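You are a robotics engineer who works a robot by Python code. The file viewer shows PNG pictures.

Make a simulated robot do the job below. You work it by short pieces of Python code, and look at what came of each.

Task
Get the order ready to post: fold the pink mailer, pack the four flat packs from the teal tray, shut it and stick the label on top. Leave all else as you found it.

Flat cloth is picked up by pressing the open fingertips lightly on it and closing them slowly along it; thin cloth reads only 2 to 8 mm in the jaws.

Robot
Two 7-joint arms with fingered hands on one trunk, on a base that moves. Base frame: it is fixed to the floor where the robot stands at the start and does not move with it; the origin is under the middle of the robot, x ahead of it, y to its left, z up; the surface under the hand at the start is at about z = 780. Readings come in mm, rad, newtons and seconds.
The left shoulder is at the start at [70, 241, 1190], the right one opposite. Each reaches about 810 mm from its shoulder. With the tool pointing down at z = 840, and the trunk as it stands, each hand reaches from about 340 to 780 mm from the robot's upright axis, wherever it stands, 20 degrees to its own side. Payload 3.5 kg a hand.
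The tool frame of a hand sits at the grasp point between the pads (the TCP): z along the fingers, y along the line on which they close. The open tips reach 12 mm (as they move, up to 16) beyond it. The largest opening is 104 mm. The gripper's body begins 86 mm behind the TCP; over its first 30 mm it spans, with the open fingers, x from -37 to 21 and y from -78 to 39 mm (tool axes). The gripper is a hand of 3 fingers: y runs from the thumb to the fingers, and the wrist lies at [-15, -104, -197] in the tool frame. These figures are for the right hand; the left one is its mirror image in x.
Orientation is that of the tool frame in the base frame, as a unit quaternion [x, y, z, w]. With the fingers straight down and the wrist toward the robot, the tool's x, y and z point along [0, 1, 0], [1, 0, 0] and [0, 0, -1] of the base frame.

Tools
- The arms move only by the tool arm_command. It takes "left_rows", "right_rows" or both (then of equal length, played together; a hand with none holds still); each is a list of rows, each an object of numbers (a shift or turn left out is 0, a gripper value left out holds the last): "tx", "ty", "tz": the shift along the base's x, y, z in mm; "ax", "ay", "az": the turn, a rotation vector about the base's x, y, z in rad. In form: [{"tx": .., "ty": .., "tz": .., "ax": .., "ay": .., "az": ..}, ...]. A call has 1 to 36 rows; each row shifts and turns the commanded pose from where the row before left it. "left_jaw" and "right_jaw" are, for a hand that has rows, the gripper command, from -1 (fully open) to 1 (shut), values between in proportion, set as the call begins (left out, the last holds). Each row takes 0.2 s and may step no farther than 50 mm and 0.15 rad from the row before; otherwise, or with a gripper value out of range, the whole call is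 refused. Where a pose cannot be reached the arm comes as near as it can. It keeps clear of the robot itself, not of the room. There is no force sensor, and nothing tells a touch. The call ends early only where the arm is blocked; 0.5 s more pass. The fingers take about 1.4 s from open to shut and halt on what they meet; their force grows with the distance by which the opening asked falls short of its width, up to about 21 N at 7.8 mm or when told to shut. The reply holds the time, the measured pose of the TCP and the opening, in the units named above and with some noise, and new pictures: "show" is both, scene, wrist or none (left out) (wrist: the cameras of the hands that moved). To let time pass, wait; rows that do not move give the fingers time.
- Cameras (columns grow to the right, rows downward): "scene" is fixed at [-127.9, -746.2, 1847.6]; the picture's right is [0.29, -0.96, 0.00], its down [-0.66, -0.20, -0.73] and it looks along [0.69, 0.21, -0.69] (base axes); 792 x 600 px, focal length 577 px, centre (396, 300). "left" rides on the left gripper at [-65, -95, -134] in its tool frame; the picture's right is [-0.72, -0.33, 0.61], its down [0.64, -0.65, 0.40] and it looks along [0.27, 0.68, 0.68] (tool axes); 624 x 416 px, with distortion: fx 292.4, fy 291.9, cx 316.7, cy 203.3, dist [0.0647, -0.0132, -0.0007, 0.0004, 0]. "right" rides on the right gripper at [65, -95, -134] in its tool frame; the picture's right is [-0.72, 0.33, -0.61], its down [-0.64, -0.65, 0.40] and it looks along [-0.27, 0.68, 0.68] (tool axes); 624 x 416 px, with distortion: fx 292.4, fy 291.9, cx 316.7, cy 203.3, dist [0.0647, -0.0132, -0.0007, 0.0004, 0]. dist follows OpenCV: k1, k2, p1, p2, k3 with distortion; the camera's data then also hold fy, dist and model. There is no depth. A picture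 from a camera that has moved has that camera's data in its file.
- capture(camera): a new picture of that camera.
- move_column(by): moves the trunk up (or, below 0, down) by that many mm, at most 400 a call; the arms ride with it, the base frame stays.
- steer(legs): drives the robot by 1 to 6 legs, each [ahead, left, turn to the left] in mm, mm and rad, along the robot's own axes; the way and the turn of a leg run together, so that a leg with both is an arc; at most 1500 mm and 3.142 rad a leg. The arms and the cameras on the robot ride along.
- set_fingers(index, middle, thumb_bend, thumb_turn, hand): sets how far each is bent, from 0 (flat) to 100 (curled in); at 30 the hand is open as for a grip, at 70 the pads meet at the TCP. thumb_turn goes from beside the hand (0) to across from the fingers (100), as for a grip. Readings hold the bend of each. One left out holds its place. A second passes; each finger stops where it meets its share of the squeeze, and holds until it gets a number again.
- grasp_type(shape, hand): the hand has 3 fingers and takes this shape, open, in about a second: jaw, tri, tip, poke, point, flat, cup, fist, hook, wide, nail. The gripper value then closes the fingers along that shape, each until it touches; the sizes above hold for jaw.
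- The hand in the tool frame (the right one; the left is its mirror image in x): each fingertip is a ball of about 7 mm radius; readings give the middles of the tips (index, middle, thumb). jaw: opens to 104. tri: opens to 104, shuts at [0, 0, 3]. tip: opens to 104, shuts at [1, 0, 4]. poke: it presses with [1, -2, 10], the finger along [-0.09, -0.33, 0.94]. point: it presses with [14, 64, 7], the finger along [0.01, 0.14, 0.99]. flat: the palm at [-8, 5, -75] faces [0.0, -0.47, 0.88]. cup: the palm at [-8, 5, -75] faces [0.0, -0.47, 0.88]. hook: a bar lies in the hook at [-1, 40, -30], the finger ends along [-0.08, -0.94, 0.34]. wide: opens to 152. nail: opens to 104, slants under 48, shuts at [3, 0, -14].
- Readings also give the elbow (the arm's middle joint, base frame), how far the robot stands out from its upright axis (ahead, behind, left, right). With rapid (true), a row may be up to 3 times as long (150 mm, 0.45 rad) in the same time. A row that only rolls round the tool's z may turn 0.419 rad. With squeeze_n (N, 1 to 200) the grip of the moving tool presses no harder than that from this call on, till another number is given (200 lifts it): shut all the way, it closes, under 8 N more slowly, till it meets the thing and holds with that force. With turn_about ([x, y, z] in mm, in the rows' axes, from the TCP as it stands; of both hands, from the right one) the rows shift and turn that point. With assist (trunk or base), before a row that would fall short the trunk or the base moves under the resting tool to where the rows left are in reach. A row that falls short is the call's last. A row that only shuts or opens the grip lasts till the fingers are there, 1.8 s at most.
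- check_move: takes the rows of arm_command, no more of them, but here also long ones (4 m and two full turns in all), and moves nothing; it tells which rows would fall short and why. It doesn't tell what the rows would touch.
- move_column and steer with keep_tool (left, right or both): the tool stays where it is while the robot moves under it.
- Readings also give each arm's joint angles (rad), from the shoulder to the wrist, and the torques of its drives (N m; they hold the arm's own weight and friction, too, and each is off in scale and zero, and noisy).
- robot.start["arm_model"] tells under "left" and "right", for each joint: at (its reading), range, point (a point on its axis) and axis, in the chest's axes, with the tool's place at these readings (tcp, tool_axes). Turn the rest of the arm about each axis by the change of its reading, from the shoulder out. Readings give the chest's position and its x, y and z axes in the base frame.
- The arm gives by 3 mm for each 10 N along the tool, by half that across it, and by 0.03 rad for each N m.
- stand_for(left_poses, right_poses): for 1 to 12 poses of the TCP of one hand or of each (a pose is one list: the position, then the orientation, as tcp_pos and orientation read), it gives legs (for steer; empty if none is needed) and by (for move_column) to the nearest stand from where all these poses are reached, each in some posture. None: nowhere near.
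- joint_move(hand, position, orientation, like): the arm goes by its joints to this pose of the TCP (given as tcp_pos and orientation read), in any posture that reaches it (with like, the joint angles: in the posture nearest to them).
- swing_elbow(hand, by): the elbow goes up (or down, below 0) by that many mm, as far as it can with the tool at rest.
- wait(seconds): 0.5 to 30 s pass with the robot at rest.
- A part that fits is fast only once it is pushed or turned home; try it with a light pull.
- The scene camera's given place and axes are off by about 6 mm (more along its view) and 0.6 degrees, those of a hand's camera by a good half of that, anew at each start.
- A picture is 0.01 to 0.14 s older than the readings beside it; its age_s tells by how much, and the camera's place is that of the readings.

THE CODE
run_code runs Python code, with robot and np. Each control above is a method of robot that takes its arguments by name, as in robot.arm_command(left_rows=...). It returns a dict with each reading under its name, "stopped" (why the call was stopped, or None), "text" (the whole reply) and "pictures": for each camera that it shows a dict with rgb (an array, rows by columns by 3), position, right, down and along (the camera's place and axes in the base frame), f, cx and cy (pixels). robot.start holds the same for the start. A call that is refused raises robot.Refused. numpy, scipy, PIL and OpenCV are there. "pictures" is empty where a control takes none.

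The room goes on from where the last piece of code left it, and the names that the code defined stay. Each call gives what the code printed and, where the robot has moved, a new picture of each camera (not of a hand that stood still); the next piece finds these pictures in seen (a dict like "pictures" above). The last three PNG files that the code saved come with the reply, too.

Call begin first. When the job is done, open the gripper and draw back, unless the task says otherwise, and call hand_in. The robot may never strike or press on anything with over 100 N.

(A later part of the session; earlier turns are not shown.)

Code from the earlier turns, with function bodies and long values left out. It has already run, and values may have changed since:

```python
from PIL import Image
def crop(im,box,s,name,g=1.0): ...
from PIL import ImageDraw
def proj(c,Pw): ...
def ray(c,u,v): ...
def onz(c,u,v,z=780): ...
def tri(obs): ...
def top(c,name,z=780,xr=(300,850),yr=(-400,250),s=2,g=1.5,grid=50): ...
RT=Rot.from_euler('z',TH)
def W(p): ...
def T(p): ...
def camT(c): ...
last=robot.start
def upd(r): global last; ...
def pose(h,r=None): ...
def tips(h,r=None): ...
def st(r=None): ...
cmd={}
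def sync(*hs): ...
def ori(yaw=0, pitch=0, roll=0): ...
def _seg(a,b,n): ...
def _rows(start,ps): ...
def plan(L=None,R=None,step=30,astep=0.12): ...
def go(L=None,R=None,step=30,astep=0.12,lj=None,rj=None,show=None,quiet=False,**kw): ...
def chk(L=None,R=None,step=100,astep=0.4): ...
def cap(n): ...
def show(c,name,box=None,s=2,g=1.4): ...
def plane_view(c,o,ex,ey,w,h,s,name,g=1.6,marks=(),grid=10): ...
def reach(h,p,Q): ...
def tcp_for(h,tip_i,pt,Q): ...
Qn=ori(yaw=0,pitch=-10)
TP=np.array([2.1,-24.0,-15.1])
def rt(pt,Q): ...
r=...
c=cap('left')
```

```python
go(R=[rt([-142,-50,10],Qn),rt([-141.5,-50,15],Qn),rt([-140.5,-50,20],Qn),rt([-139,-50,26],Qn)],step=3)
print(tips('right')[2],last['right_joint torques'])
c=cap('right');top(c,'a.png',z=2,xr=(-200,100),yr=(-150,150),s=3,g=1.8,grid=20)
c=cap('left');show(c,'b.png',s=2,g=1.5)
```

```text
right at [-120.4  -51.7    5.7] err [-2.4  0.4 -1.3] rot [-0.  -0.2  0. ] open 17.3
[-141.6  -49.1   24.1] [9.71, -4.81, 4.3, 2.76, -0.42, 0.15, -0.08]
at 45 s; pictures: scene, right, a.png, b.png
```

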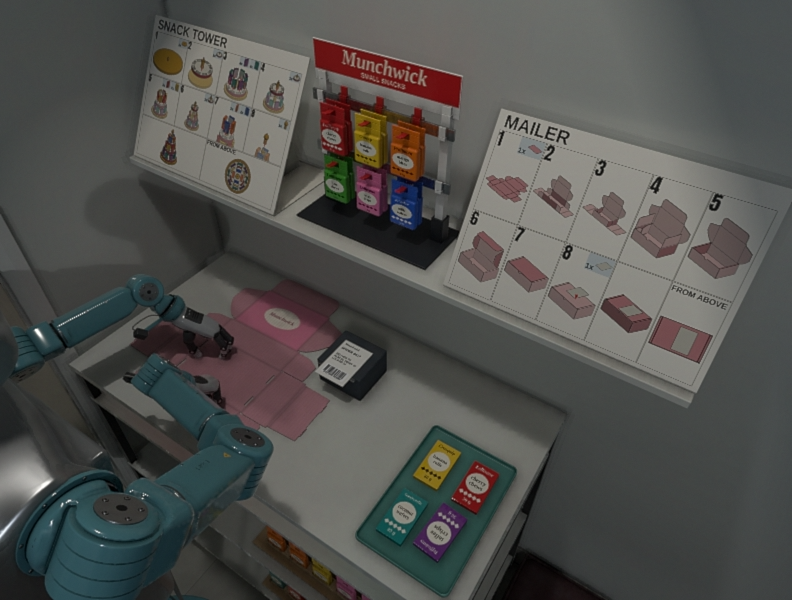

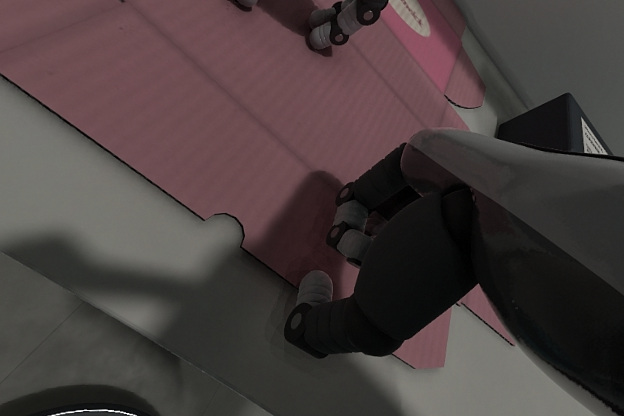

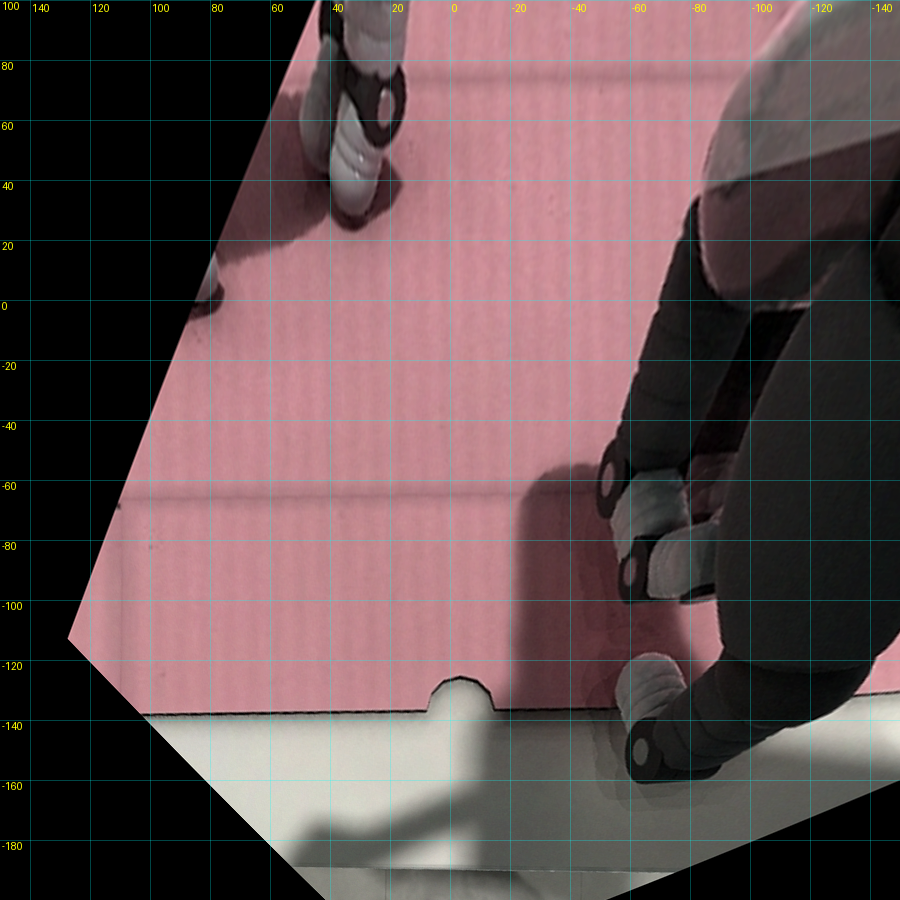

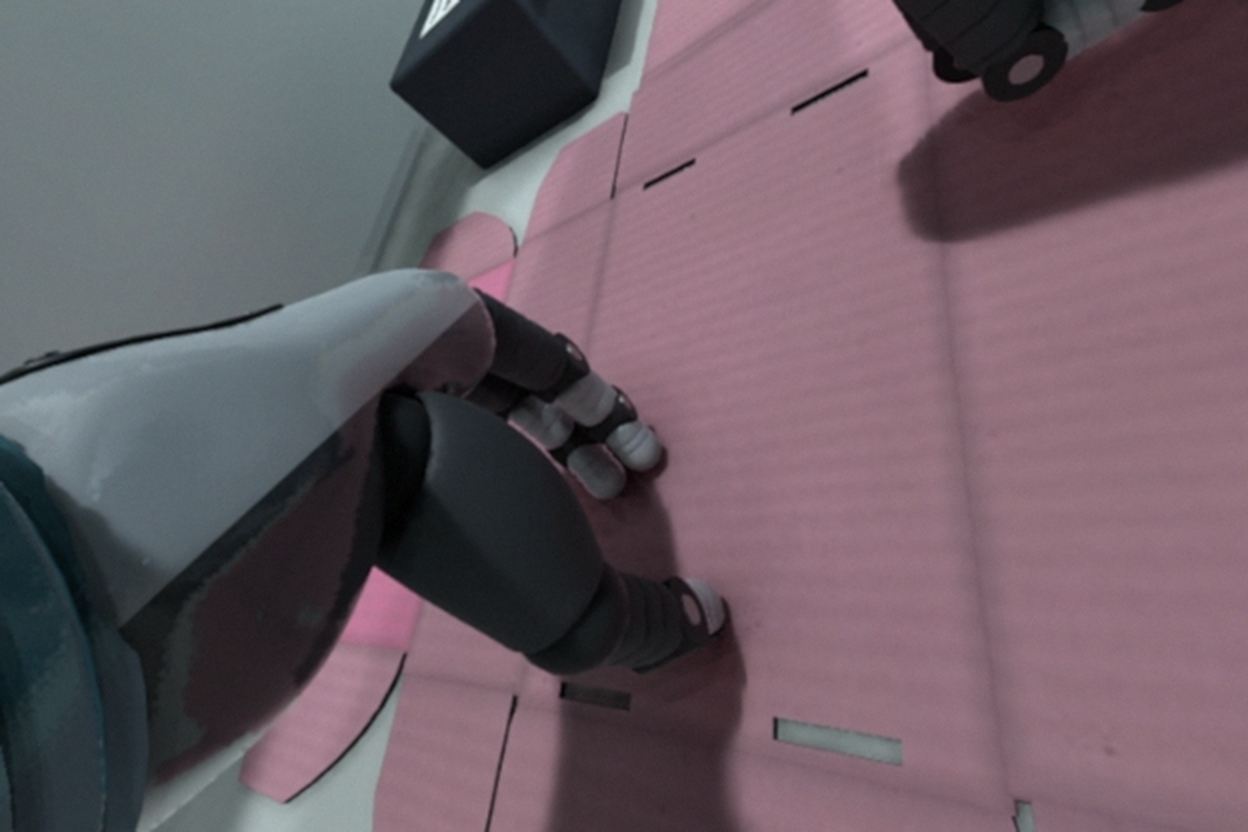

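```python
go(R=([-150,-170,110],ori(yaw=10)))
go(L=([10,60,12],None))
go(L=([-105,60,12],None),step=12)
r=upd(robot.steer(legs=[[-70,0,0]],keep_tool='both'));st()
c=cap('right');top(c,'a.png',z=2,xr=(-300,260),yr=(-300,300),s=2,g=1.6,grid=50)
```

```text
right at [-149.5 -170.5  110.6] err [ 0.5 -0.5  0.6] rot [-0.   0.   0.1] open 17.3
  left at [12.8 60.1 16.1] err [2.8 0.1 4.1] rot [-0.2 -0.2  0.2] open 38.9
  left at [-103.    59.4   15.2] err [ 2.  -0.6  3.2] rot [-0.2 -0.5  0.2] open 42.8
t 52.6 stopped None robot [-598.2 -166.1] -15.8 chest [-559.7 -168.4  452.7]
left [-103.    58.8   15.5] y [0.57, -0.82, 0.0] z [0.0, 0.0, -1.0] jaw open 42.3 elb [-420.6  225.6  215. ] q [0.47, 0.57, -0.42, 1.51, 1.06, -1.13, -0.72]
   tips [[-92.3, 32.6, 12.1], [-77.4, 42.2, 11.1], [-119.4, 82.5, 12.3]] bend [54.0, 54.0, 54.0, 100.0]
right [-149.4 -171.9  111.5] y [0.98, 0.17, -0.0] z [-0.0, -0.0, -1.0] fingers open 17.3 elb [-286.4 -478.5  297.5] q [1.13, 0.33, -1.47, 1.91, 0.43, -1.51, 1.34]
   tips [[-163.5, -170.3, 155.9], [-151.8, -181.1, 159.1], [-173.4, -173.5, 126.1]] bend [93.0, 93.0, 50.0, 100.0]
at 53 s; pictures: scene, right, left, a.png
```

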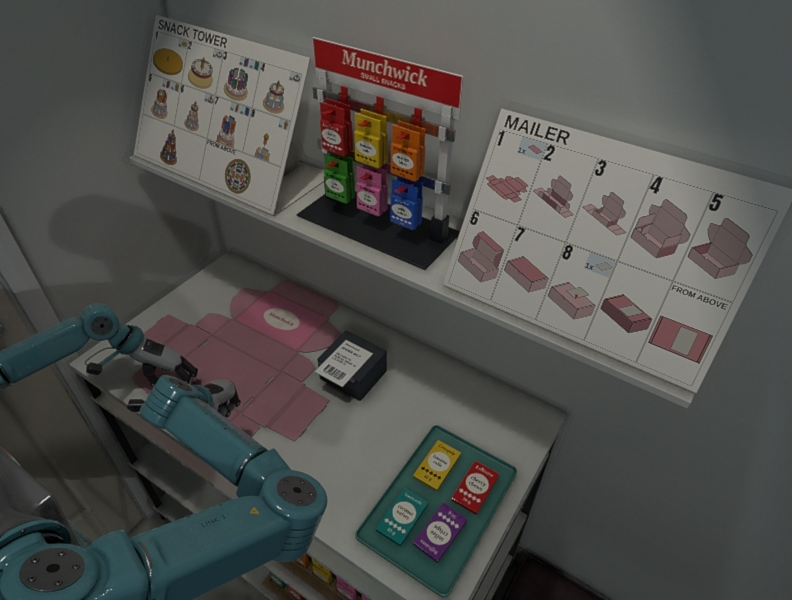

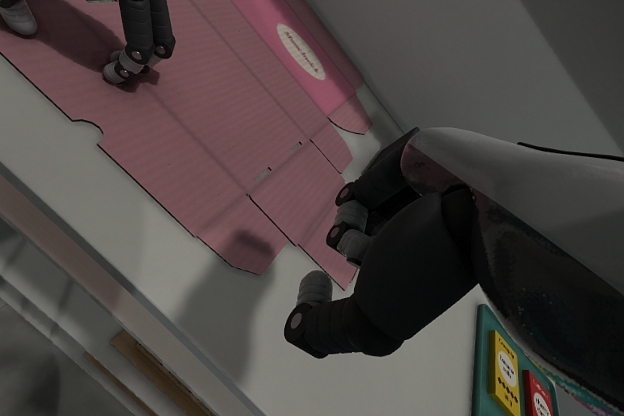

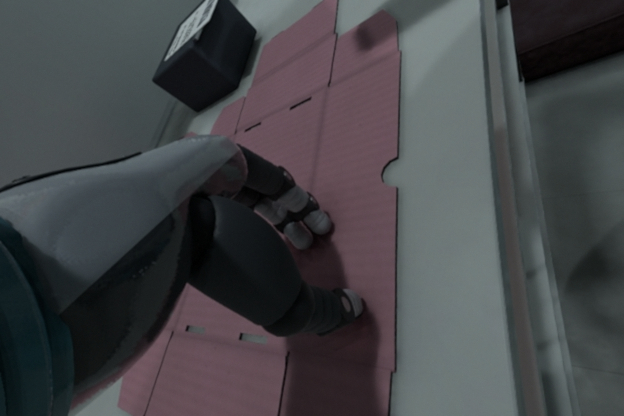

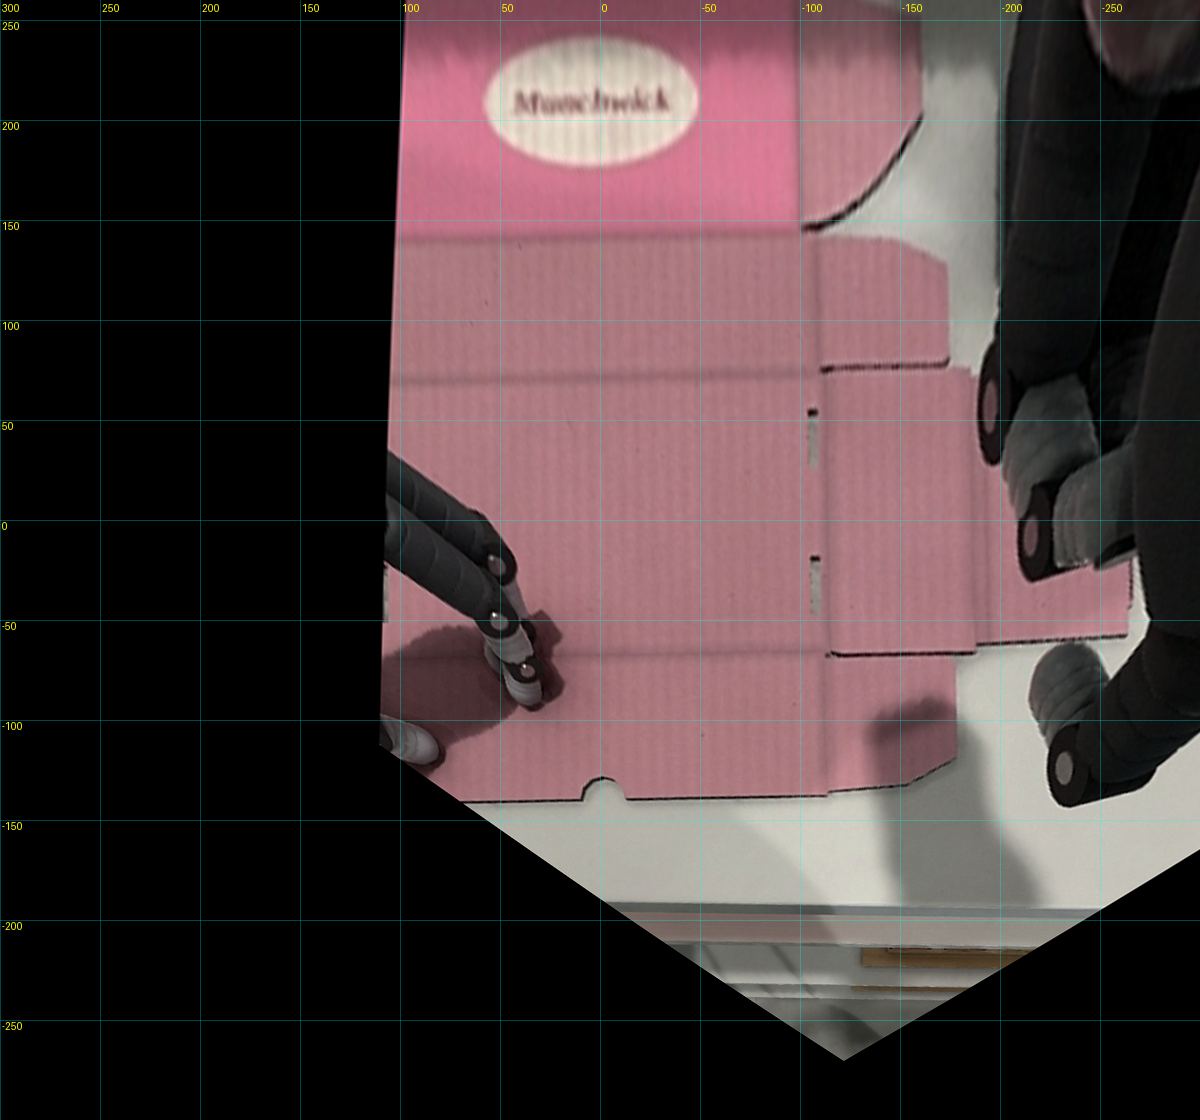

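```python
go(L=([-100,60,45],None));sync('left')
go(L=([-10,20,35],ori(yaw=-45)),lj=-1);sync('left')
print(reach('left',[-10,20,12],ori(yaw=-45)))
for z in (18,14,12,10):
    r=go(L=([-10,20,z],ori(yaw=-45)),quiet=True)
    print(z,pose('left')[0],tips('left')[:,2],r['left_bend'],r['left_joint torques'])
go(L=([-50,20,10],None),step=8)
c=cap('right');top(c,'a.png',z=2,xr=(-300,260),yr=(-300,300),s=2,g=1.6,grid=50)
```

```text
left at [-98.   59.7  47.1] err [ 2.  -0.3  2.1] rot [-0.  -0.   0.1] open 42.3
  left at [-11.   20.9  37.2] err [-1.   0.9  2.2] rot [-0.1  0.1 -0.2] open 96.9
(525, array([-72.9, 104.1, 209. ]))
18 [-10.3  19.5  15.6] [12.1 11.2 14.4] [31.0, 30.0, 34.0, 97.0] [11.79, 1.28, 4.34, 6.47, 0.26, 0.52, 0.07]
14 [-9.  18.6 14.2] [11.2 10.3 12.5] [31.0, 31.0, 34.0, 97.0] [10.05, 0.9, 3.16, 5.32, 0.27, 0.26, 0.06]
12 [-8.6 18.5 13.9] [11.  10.2 12. ] [31.0, 31.0, 34.0, 97.0] [9.5, 0.82, 2.5, 4.74, 0.11, 0.16, 0.11]
10 [-9.  18.6 12.8] [10.2  9.8 10.7] [31.0, 30.0, 34.0, 97.0] [8.15, 0.42, 1.89, 3.78, 0.07, 0.04, 0.03]
  left at [-47.   17.7  13.1] err [ 3.  -2.3  3.1] rot [-0.5 -0.8  0.4] open 97.0
at 60 s; pictures: scene, left, a.png
```

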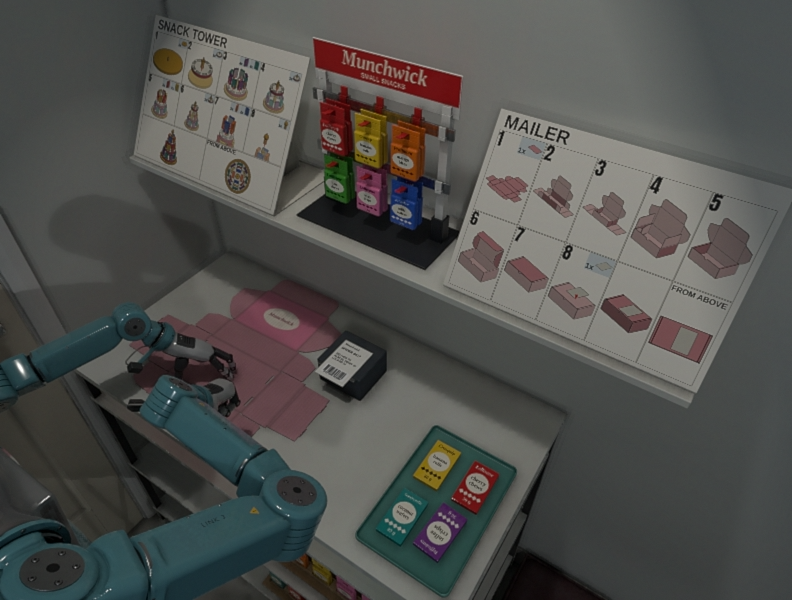

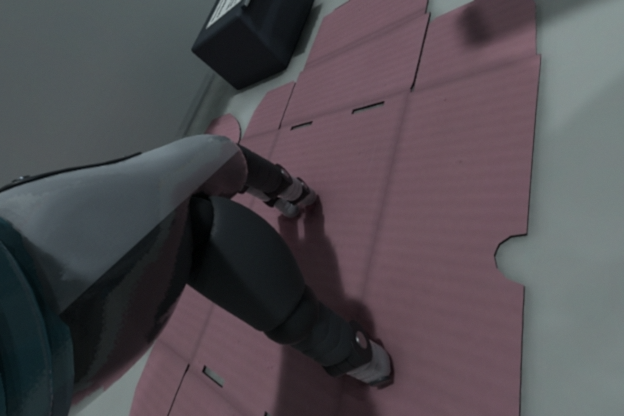

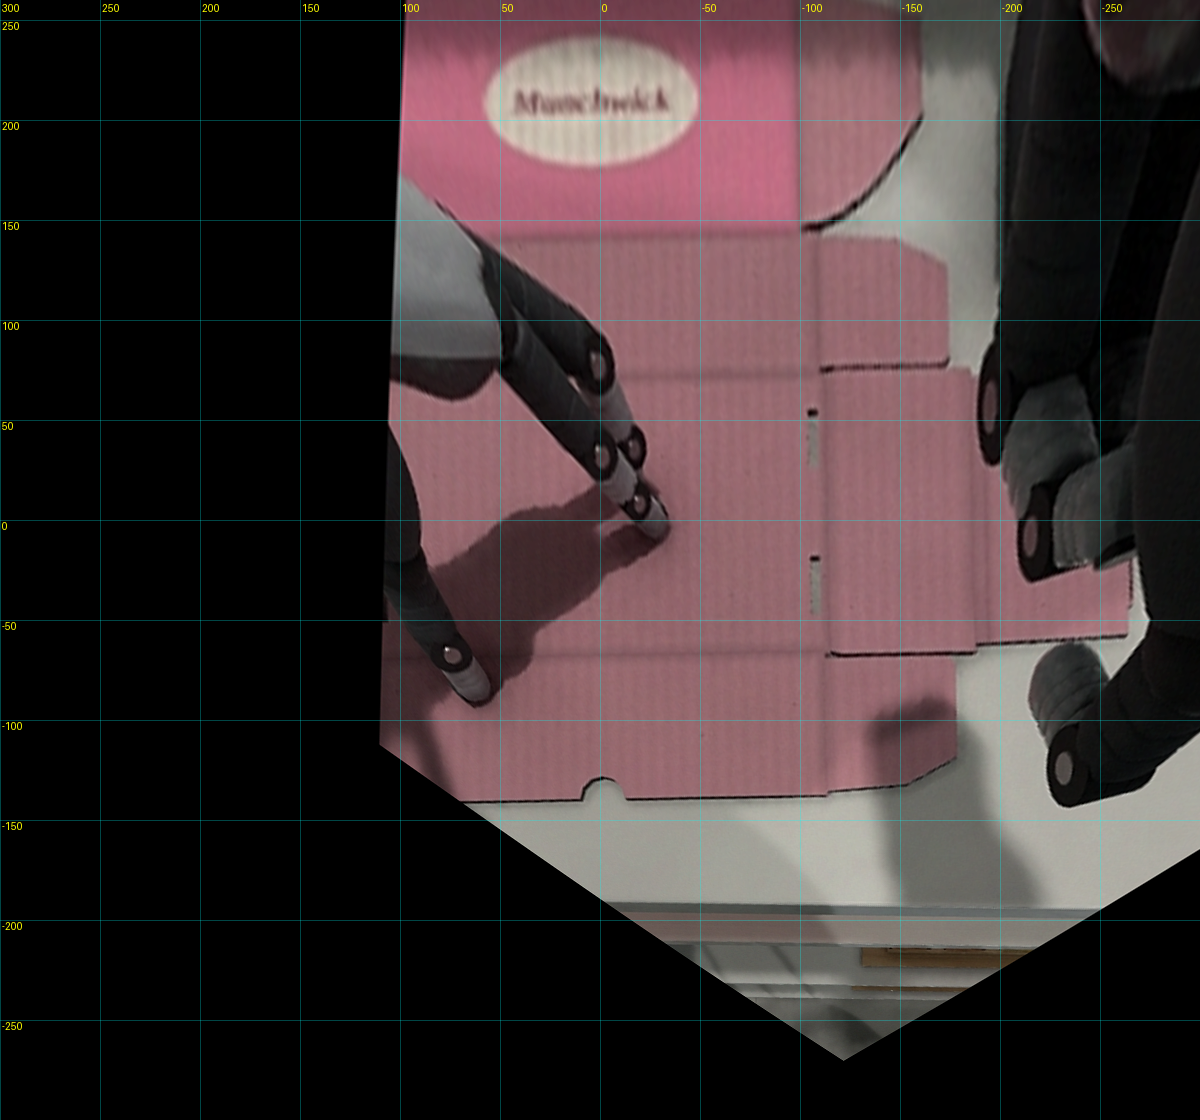

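```python
go(L=([-50,20,60],None));sync()
go(L=([-70,50,220],ori(yaw=-50)),R=([-110,-110,140],ori(yaw=0,roll=45)))
FK={}
ims=[]
def side(tag):
    c=cap('left');p,Q=pose('right');M=Q.as_matrix()
    plane_view(c,p+5*M[:,0]+15*M[:,1]-45*M[:,2],-M[:,1],M[:,2],220,140,2.4,'t.png',marks=tips('right'),grid=20)
    I=Image.open('t.png').copy();ImageDraw.Draw(I).text((30,20),tag,fill=(255,0,0));ims.append(I)
    print(tag,last['right_bend'],last['right_fingertips'])
for b in (0,15,30,50,70,100):
    upd(robot.set_fingers(index=b,middle=b,thumb_bend=min(b,60),thumb_turn=100,hand='right'));FK[b]=last['right_fingertips'];side(str(b))
for s in ('poke','point','hook'):
    upd(robot.grasp_type(shape=s,hand='right'));side(s)
def sheet(ims,n,name):
    w,h=ims[0].size;S=Image.new('RGB',(w*n,h*((len(ims)+n-1)//n)))
    for i,I in enumerate(ims):S.paste(I,((i%n)*w,(i//n)*h))
    S.save(name)
sheet(ims,3,'a.png')
import os;os.remove('t.png')
```

```text
left at [-49.6  18.2  59.6] err [ 0.4 -1.8 -0.4] rot [ 0.1 -0.1  0.3] open 96.6
  left at [-70.6  50.7 219.2] err [-0.6  0.7 -0.8] rot [ 0.2  0.1 -0. ] open 96.4
  right at [-110.7 -109.3  139.1] err [-0.7  0.7 -0.9] rot [-0.   0.1 -0. ] open 17.3
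0 [78.0, 77.0, 38.0, 100.0] [[6.1, 3.7, -19.2], [-9.7, 8.9, -22.1], [6.9, -58.3, -0.9]]
15 [38.0, 32.0, 19.0, 96.0] [[7.4, 50.6, -3.0], [-11.2, 58.2, -2.8], [1.6, -71.7, -3.7]]
30 [34.0, 30.0, 33.0, 97.0] [[5.1, 52.9, 4.3], [-10.9, 58.7, 4.2], [0.0, -59.9, 1.9]]
50 [41.0, 50.0, 49.0, 100.0] [[7.1, 44.0, 5.8], [-11.5, 34.0, 3.3], [0.1, -34.3, 3.3]]
70 [68.0, 69.0, 61.0, 100.0] [[5.1, 8.0, 5.3], [-11.6, 7.3, 4.9], [-0.1, -20.8, 3.0]]
100 [77.0, 83.0, 59.0, 100.0] [[4.5, -9.5, -5.9], [-10.3, -19.0, -19.6], [1.0, -22.5, 3.2]]
poke [68.0, 91.0, 100.0, 94.0] [[2.2, 5.3, 3.5], [-8.6, -3.2, -44.1], [10.7, 1.4, -39.0]]
point [27.0, 98.0, 98.0, 62.0] [[13.9, 65.7, -2.7], [-10.3, -6.6, -54.9], [17.6, 33.2, -27.0]]
hook [56.0, 50.0, 78.0, 12.0] [[9.0, 34.3, -15.4], [-11.2, 39.8, -8.7], [49.0, 49.9, -43.6]]
at 82 s; pictures: scene, right, left, a.png
```

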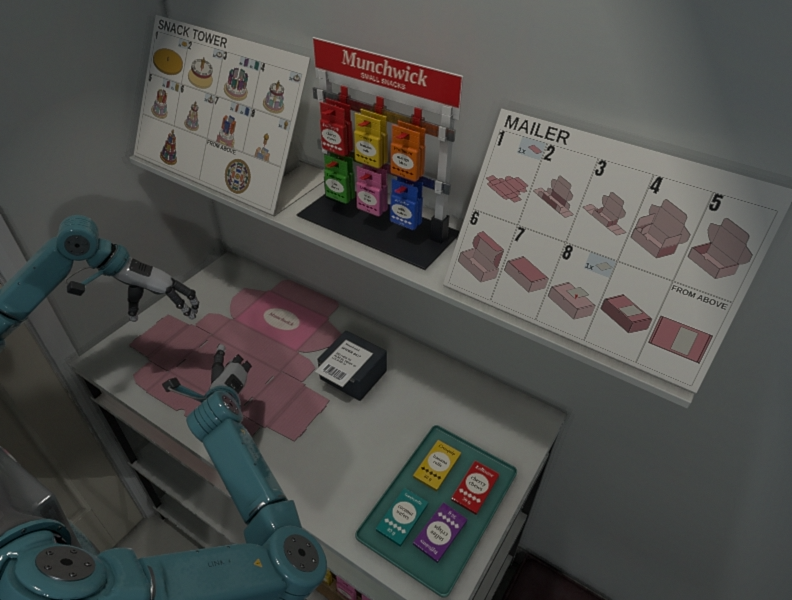

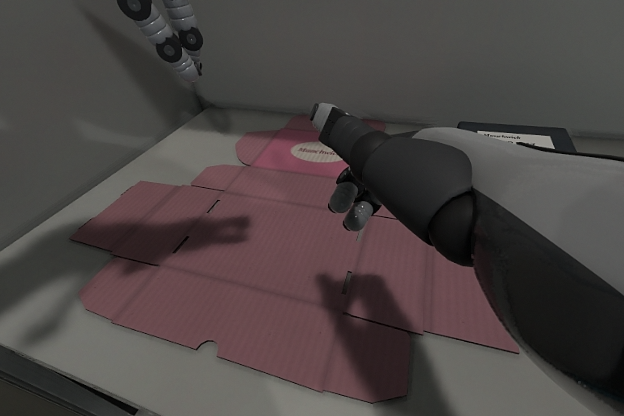

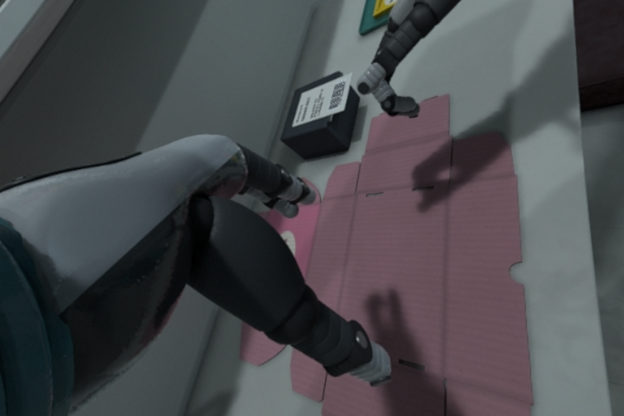

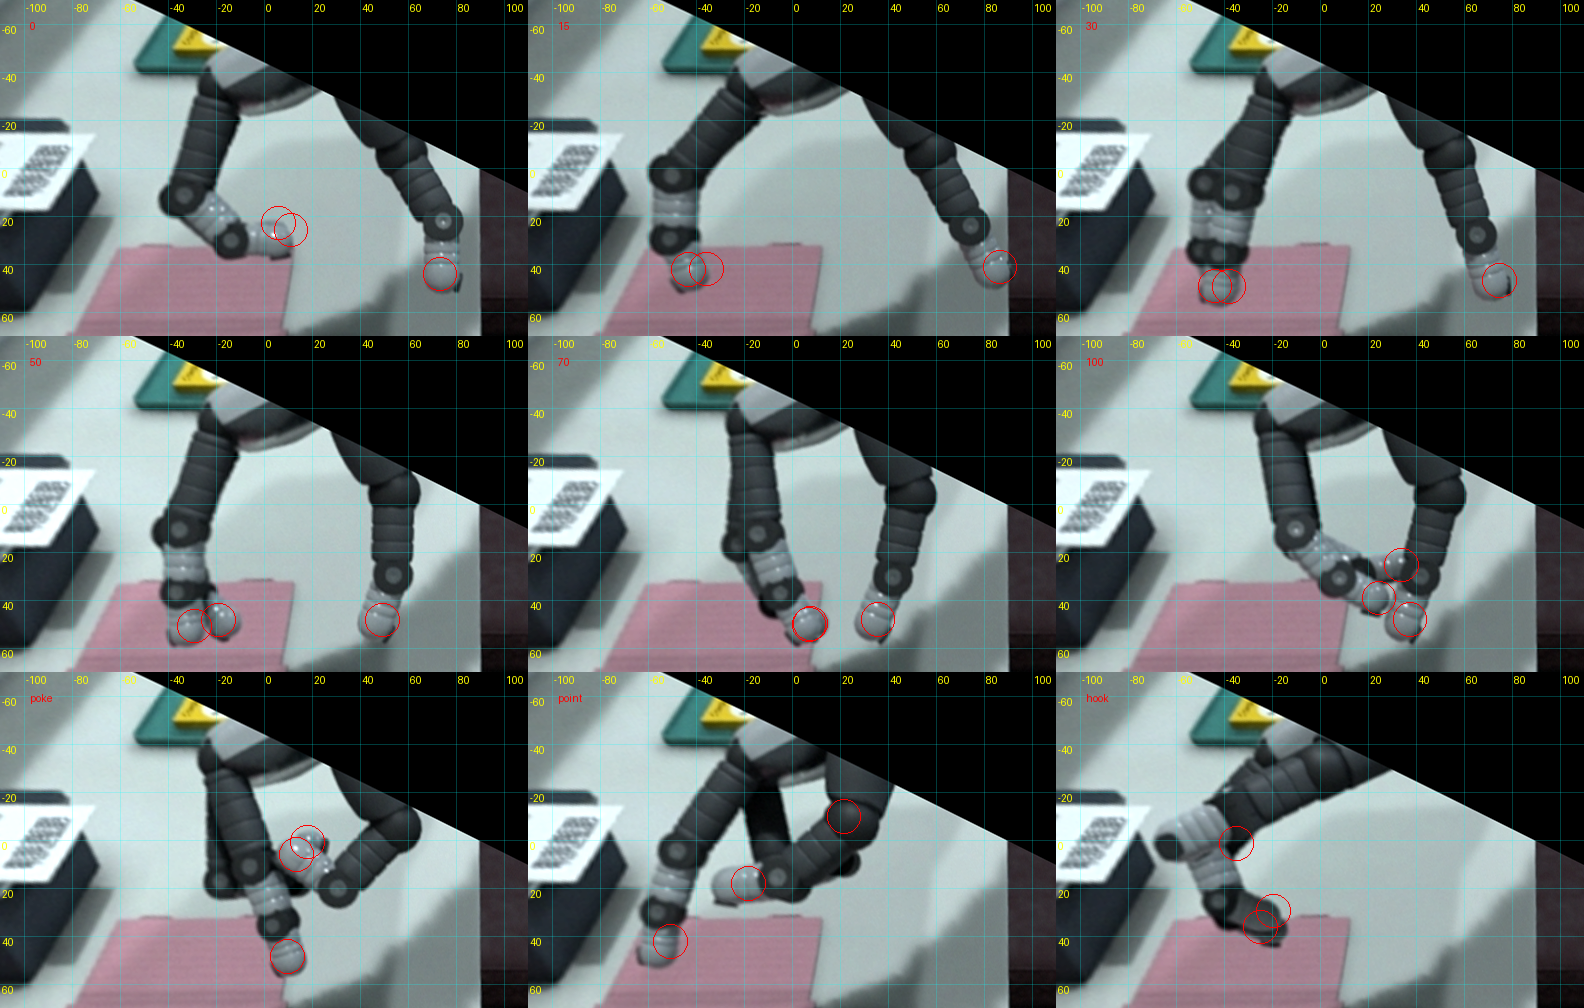

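```python
def fing(h,i=None,m=None,t=None,tt=None,w=1.5):
    a={k:v for k,v in dict(index=i,middle=m,thumb_bend=t,thumb_turn=tt).items() if v is not None}
    upd(robot.set_fingers(hand=h,**a))
    if w: upd(robot.wait(seconds=w))
def shape(h,s,w=1.0):
    upd(robot.grasp_type(shape=s,hand=h))
    if w: upd(robot.wait(seconds=w))
ims=[]
def side(tag):
    c=cap('left');p,Q=pose('right');M=Q.as_matrix()
    plane_view(c,p+5*M[:,0]+15*M[:,1]-45*M[:,2],-M[:,1],M[:,2],230,140,2.3,'/tmp/t.png',marks=tips('right'),grid=20)
    I=Image.open('/tmp/t.png').copy();ImageDraw.Draw(I).text((30,20),tag,fill=(255,0,0));ims.append(I)
    print(tag,last['right_bend'],last['right_fingertips'])
go(R=([-90,-110,110],None))
shape('right','jaw');side('jaw')
for b in (20,10,0):
    fing('right',b,b,b,100);FK[b]=last['right_fingertips'];side(str(b))
for s in ('flat','wide','point','poke','tip'):
    shape('right',s,2);side(s)
sheet(ims,3,'a.png')
```

```text
right at [ -93.1 -108.1  107. ] err [-3.1  1.9 -3. ] rot [-0.   0.1 -0. ] open 40.1
jaw [31.0, 30.0, 35.0, 97.0] [[5.9, 57.1, 3.1], [-11.2, 57.9, 3.7], [-0.1, -60.5, 0.3]]
20 [20.0, 20.0, 16.0, 99.0] [[7.8, 71.5, -3.5], [-11.4, 75.7, 1.3], [-0.6, -67.5, -1.6]]
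10 [10.0, 10.0, 13.0, 95.0] [[9.6, 84.0, -12.1], [-10.9, 91.6, -7.9], [1.1, -73.7, -3.9]]
0 [0.0, 0.0, 1.0, 95.0] [[12.6, 98.7, -26.6], [-11.2, 105.0, -18.7], [1.4, -78.8, -6.7]]
flat [0.0, 0.0, 70.0, 0.0] [[12.1, 95.7, -25.2], [-11.2, 105.0, -18.7], [38.3, 57.5, -46.8]]
wide [14.0, 16.0, 0.0, 100.0] [[6.0, 83.1, -14.1], [-11.5, 82.7, -11.9], [0.1, -83.0, -14.8]]
point [28.0, 100.0, 99.0, 87.0] [[14.4, 63.4, -0.3], [-9.9, -7.1, -58.3], [17.8, 30.5, -27.2]]
poke [71.0, 93.0, 100.0, 100.0] [[1.4, -0.4, 3.3], [-9.2, -4.2, -46.8], [5.7, -2.4, -40.6]]
tip [30.0, 93.0, 33.0, 97.0] [[0.2, 57.9, 2.5], [-9.2, -4.2, -46.8], [0.3, -59.1, 1.8]]
at 117 s; pictures: scene, right, t.png, a.png
```

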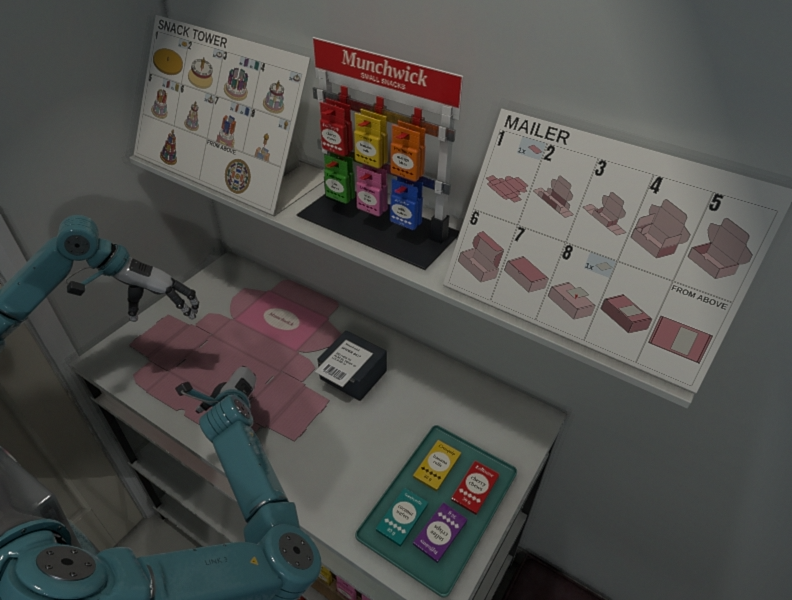

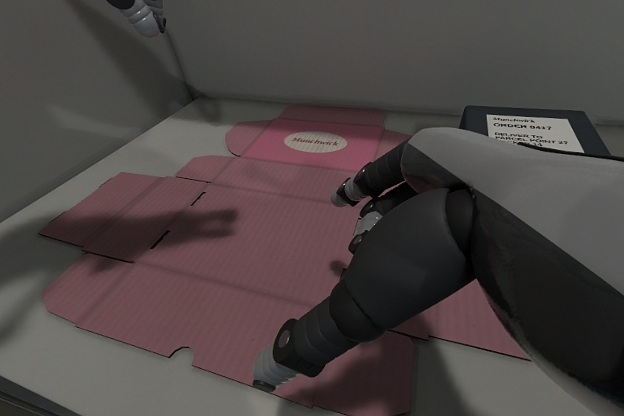

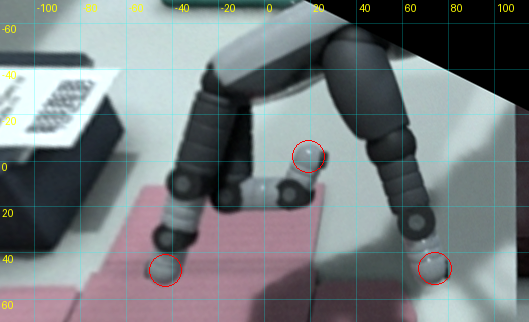

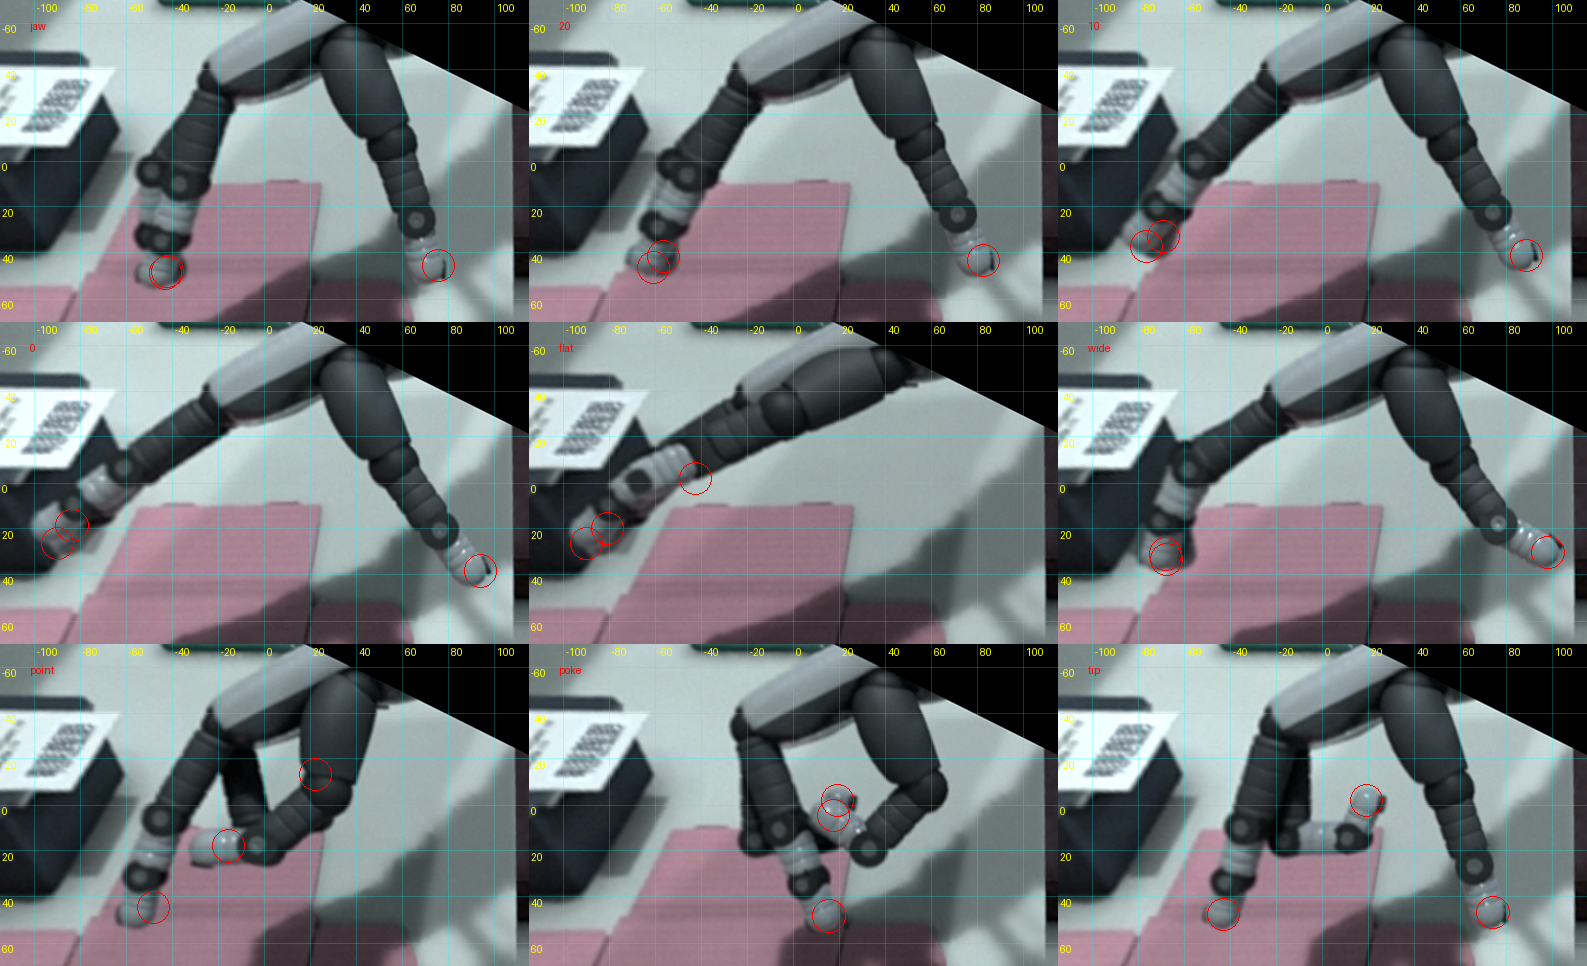

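```python
sync()
go(L=([-150,150,200],ori(yaw=-30)),R=([-120,-110,110],ori(yaw=20)))
shape('right','flat',2);fing('right',i=5);sync()
print(last['right_fingertips'])
Qf=ori(yaw=20)
def tp(h,i,pt,Q): return (tcp_for(h,i,pt,Q),Q)
go(R=tp('right',1,[55,-10,30],Qf))
FT=np.array(last['right_fingertips'][1])
for z in (14,11,8,6):
    r=go(R=(np.array([55,-10,z])-Qf.apply(FT),Qf),quiet=True)
    print(z,pose('right')[0]-cmd['right'][0],tips('right')[:,2],r['right_bend'],r['right_joint torques'])
go(R=(cmd['right'][0]+[-40,0,0],None),step=8)
c=cap('left');top(c,'a.png',z=2,xr=(-300,260),yr=(-300,300),s=2,g=1.5,grid=50)
```

```text
left at [-148.3  149.2  199.1] err [ 1.7 -0.8 -0.9] rot [-0.2 -0.3 -0.2] open 96.4
  right at [-118.7 -110.9  110.7] err [ 1.3 -0.9  0.7] rot [0.  0.  0.1] open 98.8
[[10.8, 91.2, -18.1], [-9.9, 107.6, -20.2], [40.0, 56.4, -47.2]]
  right at [-48.  -37.1  11.7] err [1.5 0.4 1.9] rot [0.1 0.2 0.1] open 38.7
14 [0.7 1.4 2.2] [14.  16.  43.3] [5.0, 0.0, 70.0, 0.0] [12.09, -4.14, 2.7, 2.19, -0.38, 0.53, 0.03]
11 [0.8 1.3 1.7] [10.5 12.5 39.8] [5.0, 0.0, 70.0, 0.0] [11.82, -5.06, 2.24, 1.91, -0.36, 0.5, 0.03]
8 [1.1 1.2 2.6] [10.6 10.7 37.7] [4.0, 0.0, 70.0, 0.0] [11.51, -5.04, 2.65, 2.07, -0.19, 0.47, -0.03]
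6 [2.3 1.9 4.5] [ 9.7 11.4 38.1] [5.0, 0.0, 70.0, 0.0] [9.67, -3.93, 1.55, 1.72, 0.02, 0.01, -0.04]
  right at [-89.4 -36.2 -12.1] err [0.1 1.3 2.1] rot [ 0.2 -0.4 -0. ] open 37.0
at 135 s; pictures: scene, right, left, a.png
```

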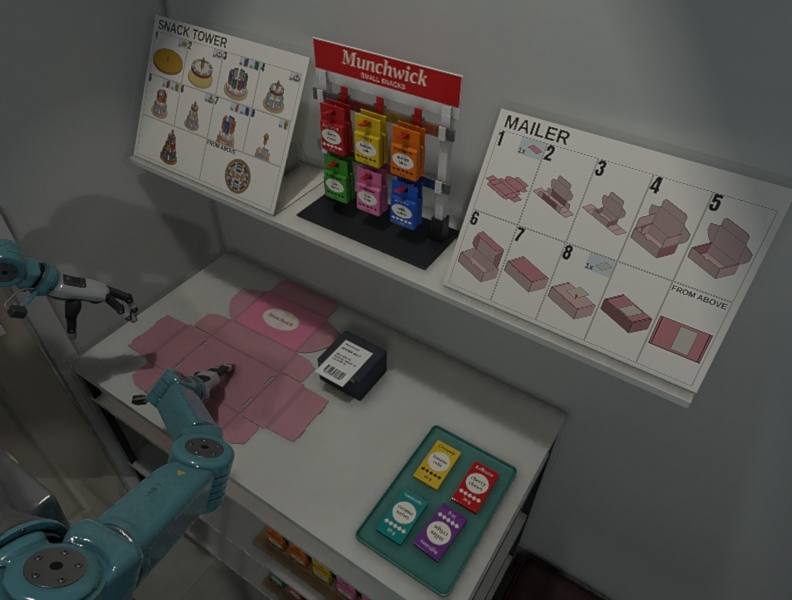

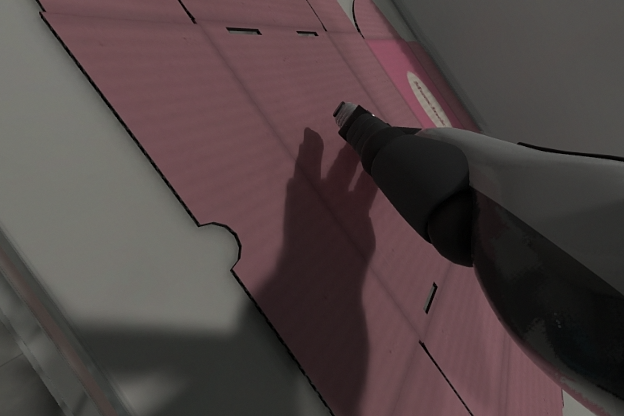

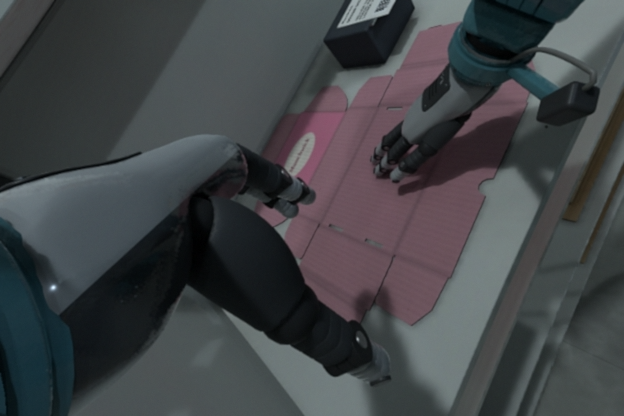

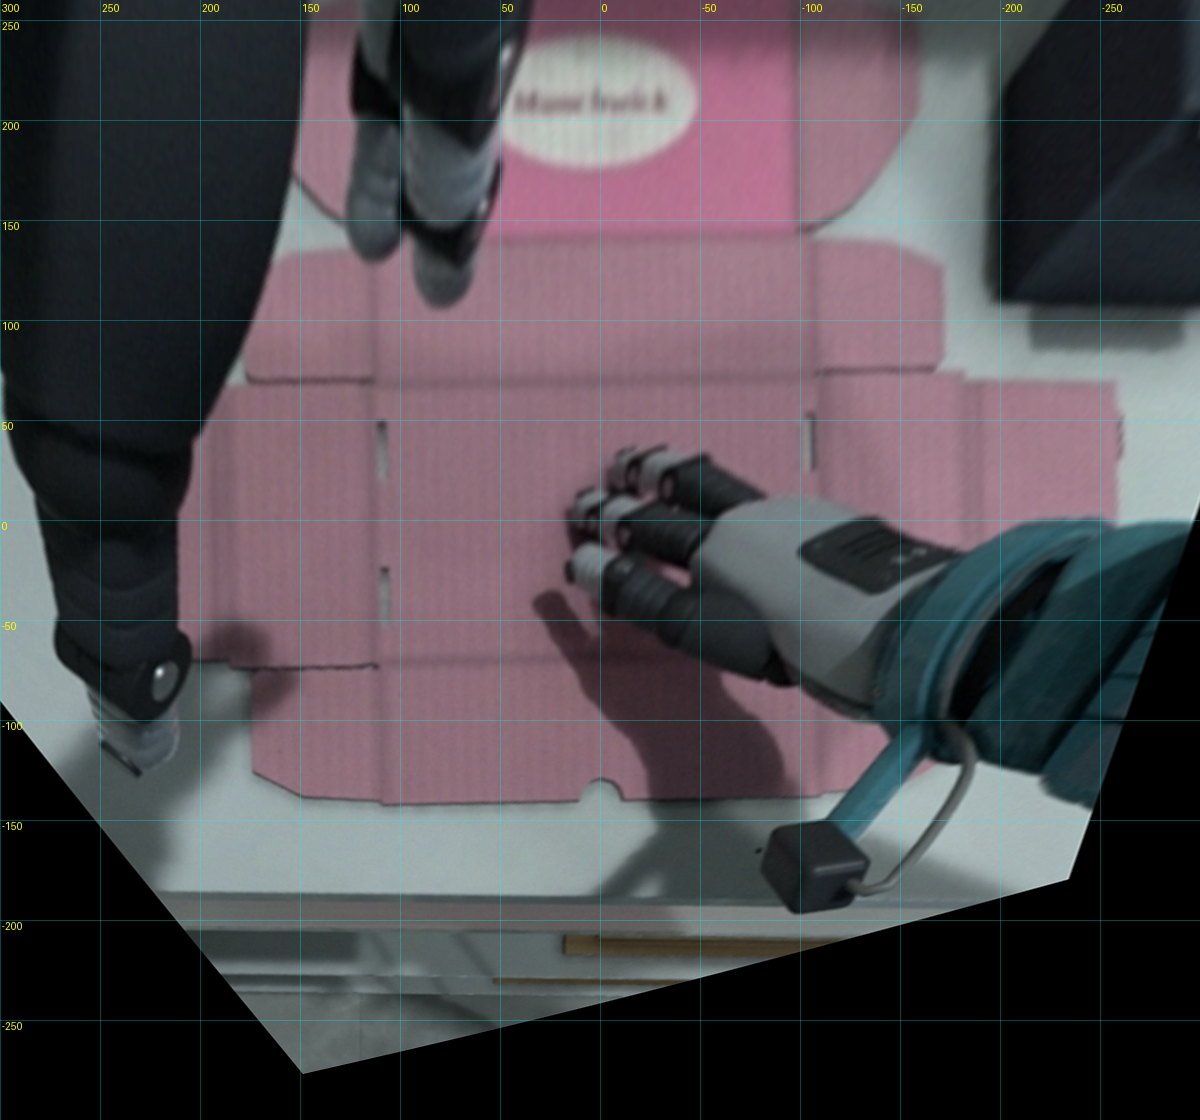

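```python
go(R=(cmd['right'][0]+[0,0,60],None));sync()
go(L=([-120,150,130],ori(yaw=-10)),R=([-120,-150,130],ori(yaw=10)))
shape('right','point',0);shape('left','point',2)
upd(robot.move_column(by=-50));sync()
go(L=([-60,160,110],ori(yaw=-25)),R=([-60,-160,110],ori(yaw=25)))
cl=cap('left');cr=cap('right')
top(cl,'a.png',z=2,xr=(-160,350),yr=(-200,300),s=2.6,g=1.5,grid=20)
top(cr,'b.png',z=2,xr=(-160,350),yr=(-300,200),s=2.6,g=1.7,grid=20)
st()
```

```text
right at [-89.4 -39.   45.9] err [ 0.1 -1.5  0.1] rot [ 0.1 -0.1 -0. ] open 38.1
  left at [-120.6  150.1  130.5] err [-0.6  0.1  0.5] rot [0.4 0.1 0.2] open 96.4
  right at [-119.7 -149.2  130.7] err [0.3 0.8 0.7] rot [-0.2  0.1 -0.1] open 38.1
STOPPED stopped in row 3 (left hand): the arm was blocked; the commanded pose is now the measured one
time_s: 147.3
left_tcp_pos: [556.1, 64.1, 870.1]
left_orientation: [0.879, 0.477, -0.003, -0.001]
left_opening: 0.1
left_shape: point
left_bend: [29.0, 100.0, 98.0, 87.0]
left_fingertips: [[-13.5, 58.9, 3.0], [10.2, -6.9, -57.7], [-18.2, 31.3, -27.2]]
left_joint angles: [0.412, 0.777, -0.152, 1.93, 0.827, -1.332, 0.084]
left_joint torques: [9.93, 4.38, 5.19, 4.82, -0.05, 0.55, 0.1]
left_elbow: [260.8, 279.4, 978.1]
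right_tcp_pos: [479.3, -231.7, 876.3]
right_orientation: [0.696, 0.718, -0.004, -0.001]
right_opening: 0.0
right_shape: point
right_bend: [29.0, 100.0, 99.0, 87.0]
right_fingertips:
  left at [-94.9 152.8  90.1] err [0. 0. 0.] rot [0. 0. 0.] open 0.1
  right at [ -89.9 -152.8   96.3] err [0. 0. 0.] rot [0. 0. 0.] open 0.0
t 147.3 stopped stopped in row 3 (left hand): the arm was blocked; the commanded pose is now the measured one robot [-598.2 -166. ] -15.8 chest [-546.4 -168.1  402.8]
left [-94.9 152.8  90.1] y [0.95, -0.3, -0.0] z [-0.01, -0.0, -1.0] point open 0.1 elb [-437.   281.3  198.1] q [0.41, 0.78, -0.15, 1.93, 0.83, -1.33, 0.08]
   tips [[-42.9, 122.2, 86.9], [-98.1, 164.7, 147.8], [-70.4, 126.1, 117.2]] bend [29.0, 100.0, 98.0, 87.0]
right [ -89.9 -152.8   96.3] y [0.95, 0.3, -0.01] z [-0.01, -0.01, -1.0] point open 0.0 elb [-308.3 -426.4  191.8] q [0.9, 0.13, -0.96, 1.75, 0.29, -1.57, 0.74]
   tips [[-35.3, -120.7, 95.7], [-93.5, -164.0, 153.5], [-65.5, -126.3, 122.2]] bend [29.0, 100.0, 99.0, 87.0]
at 147 s; pictures: scene, right, left, a.png, b.png
```

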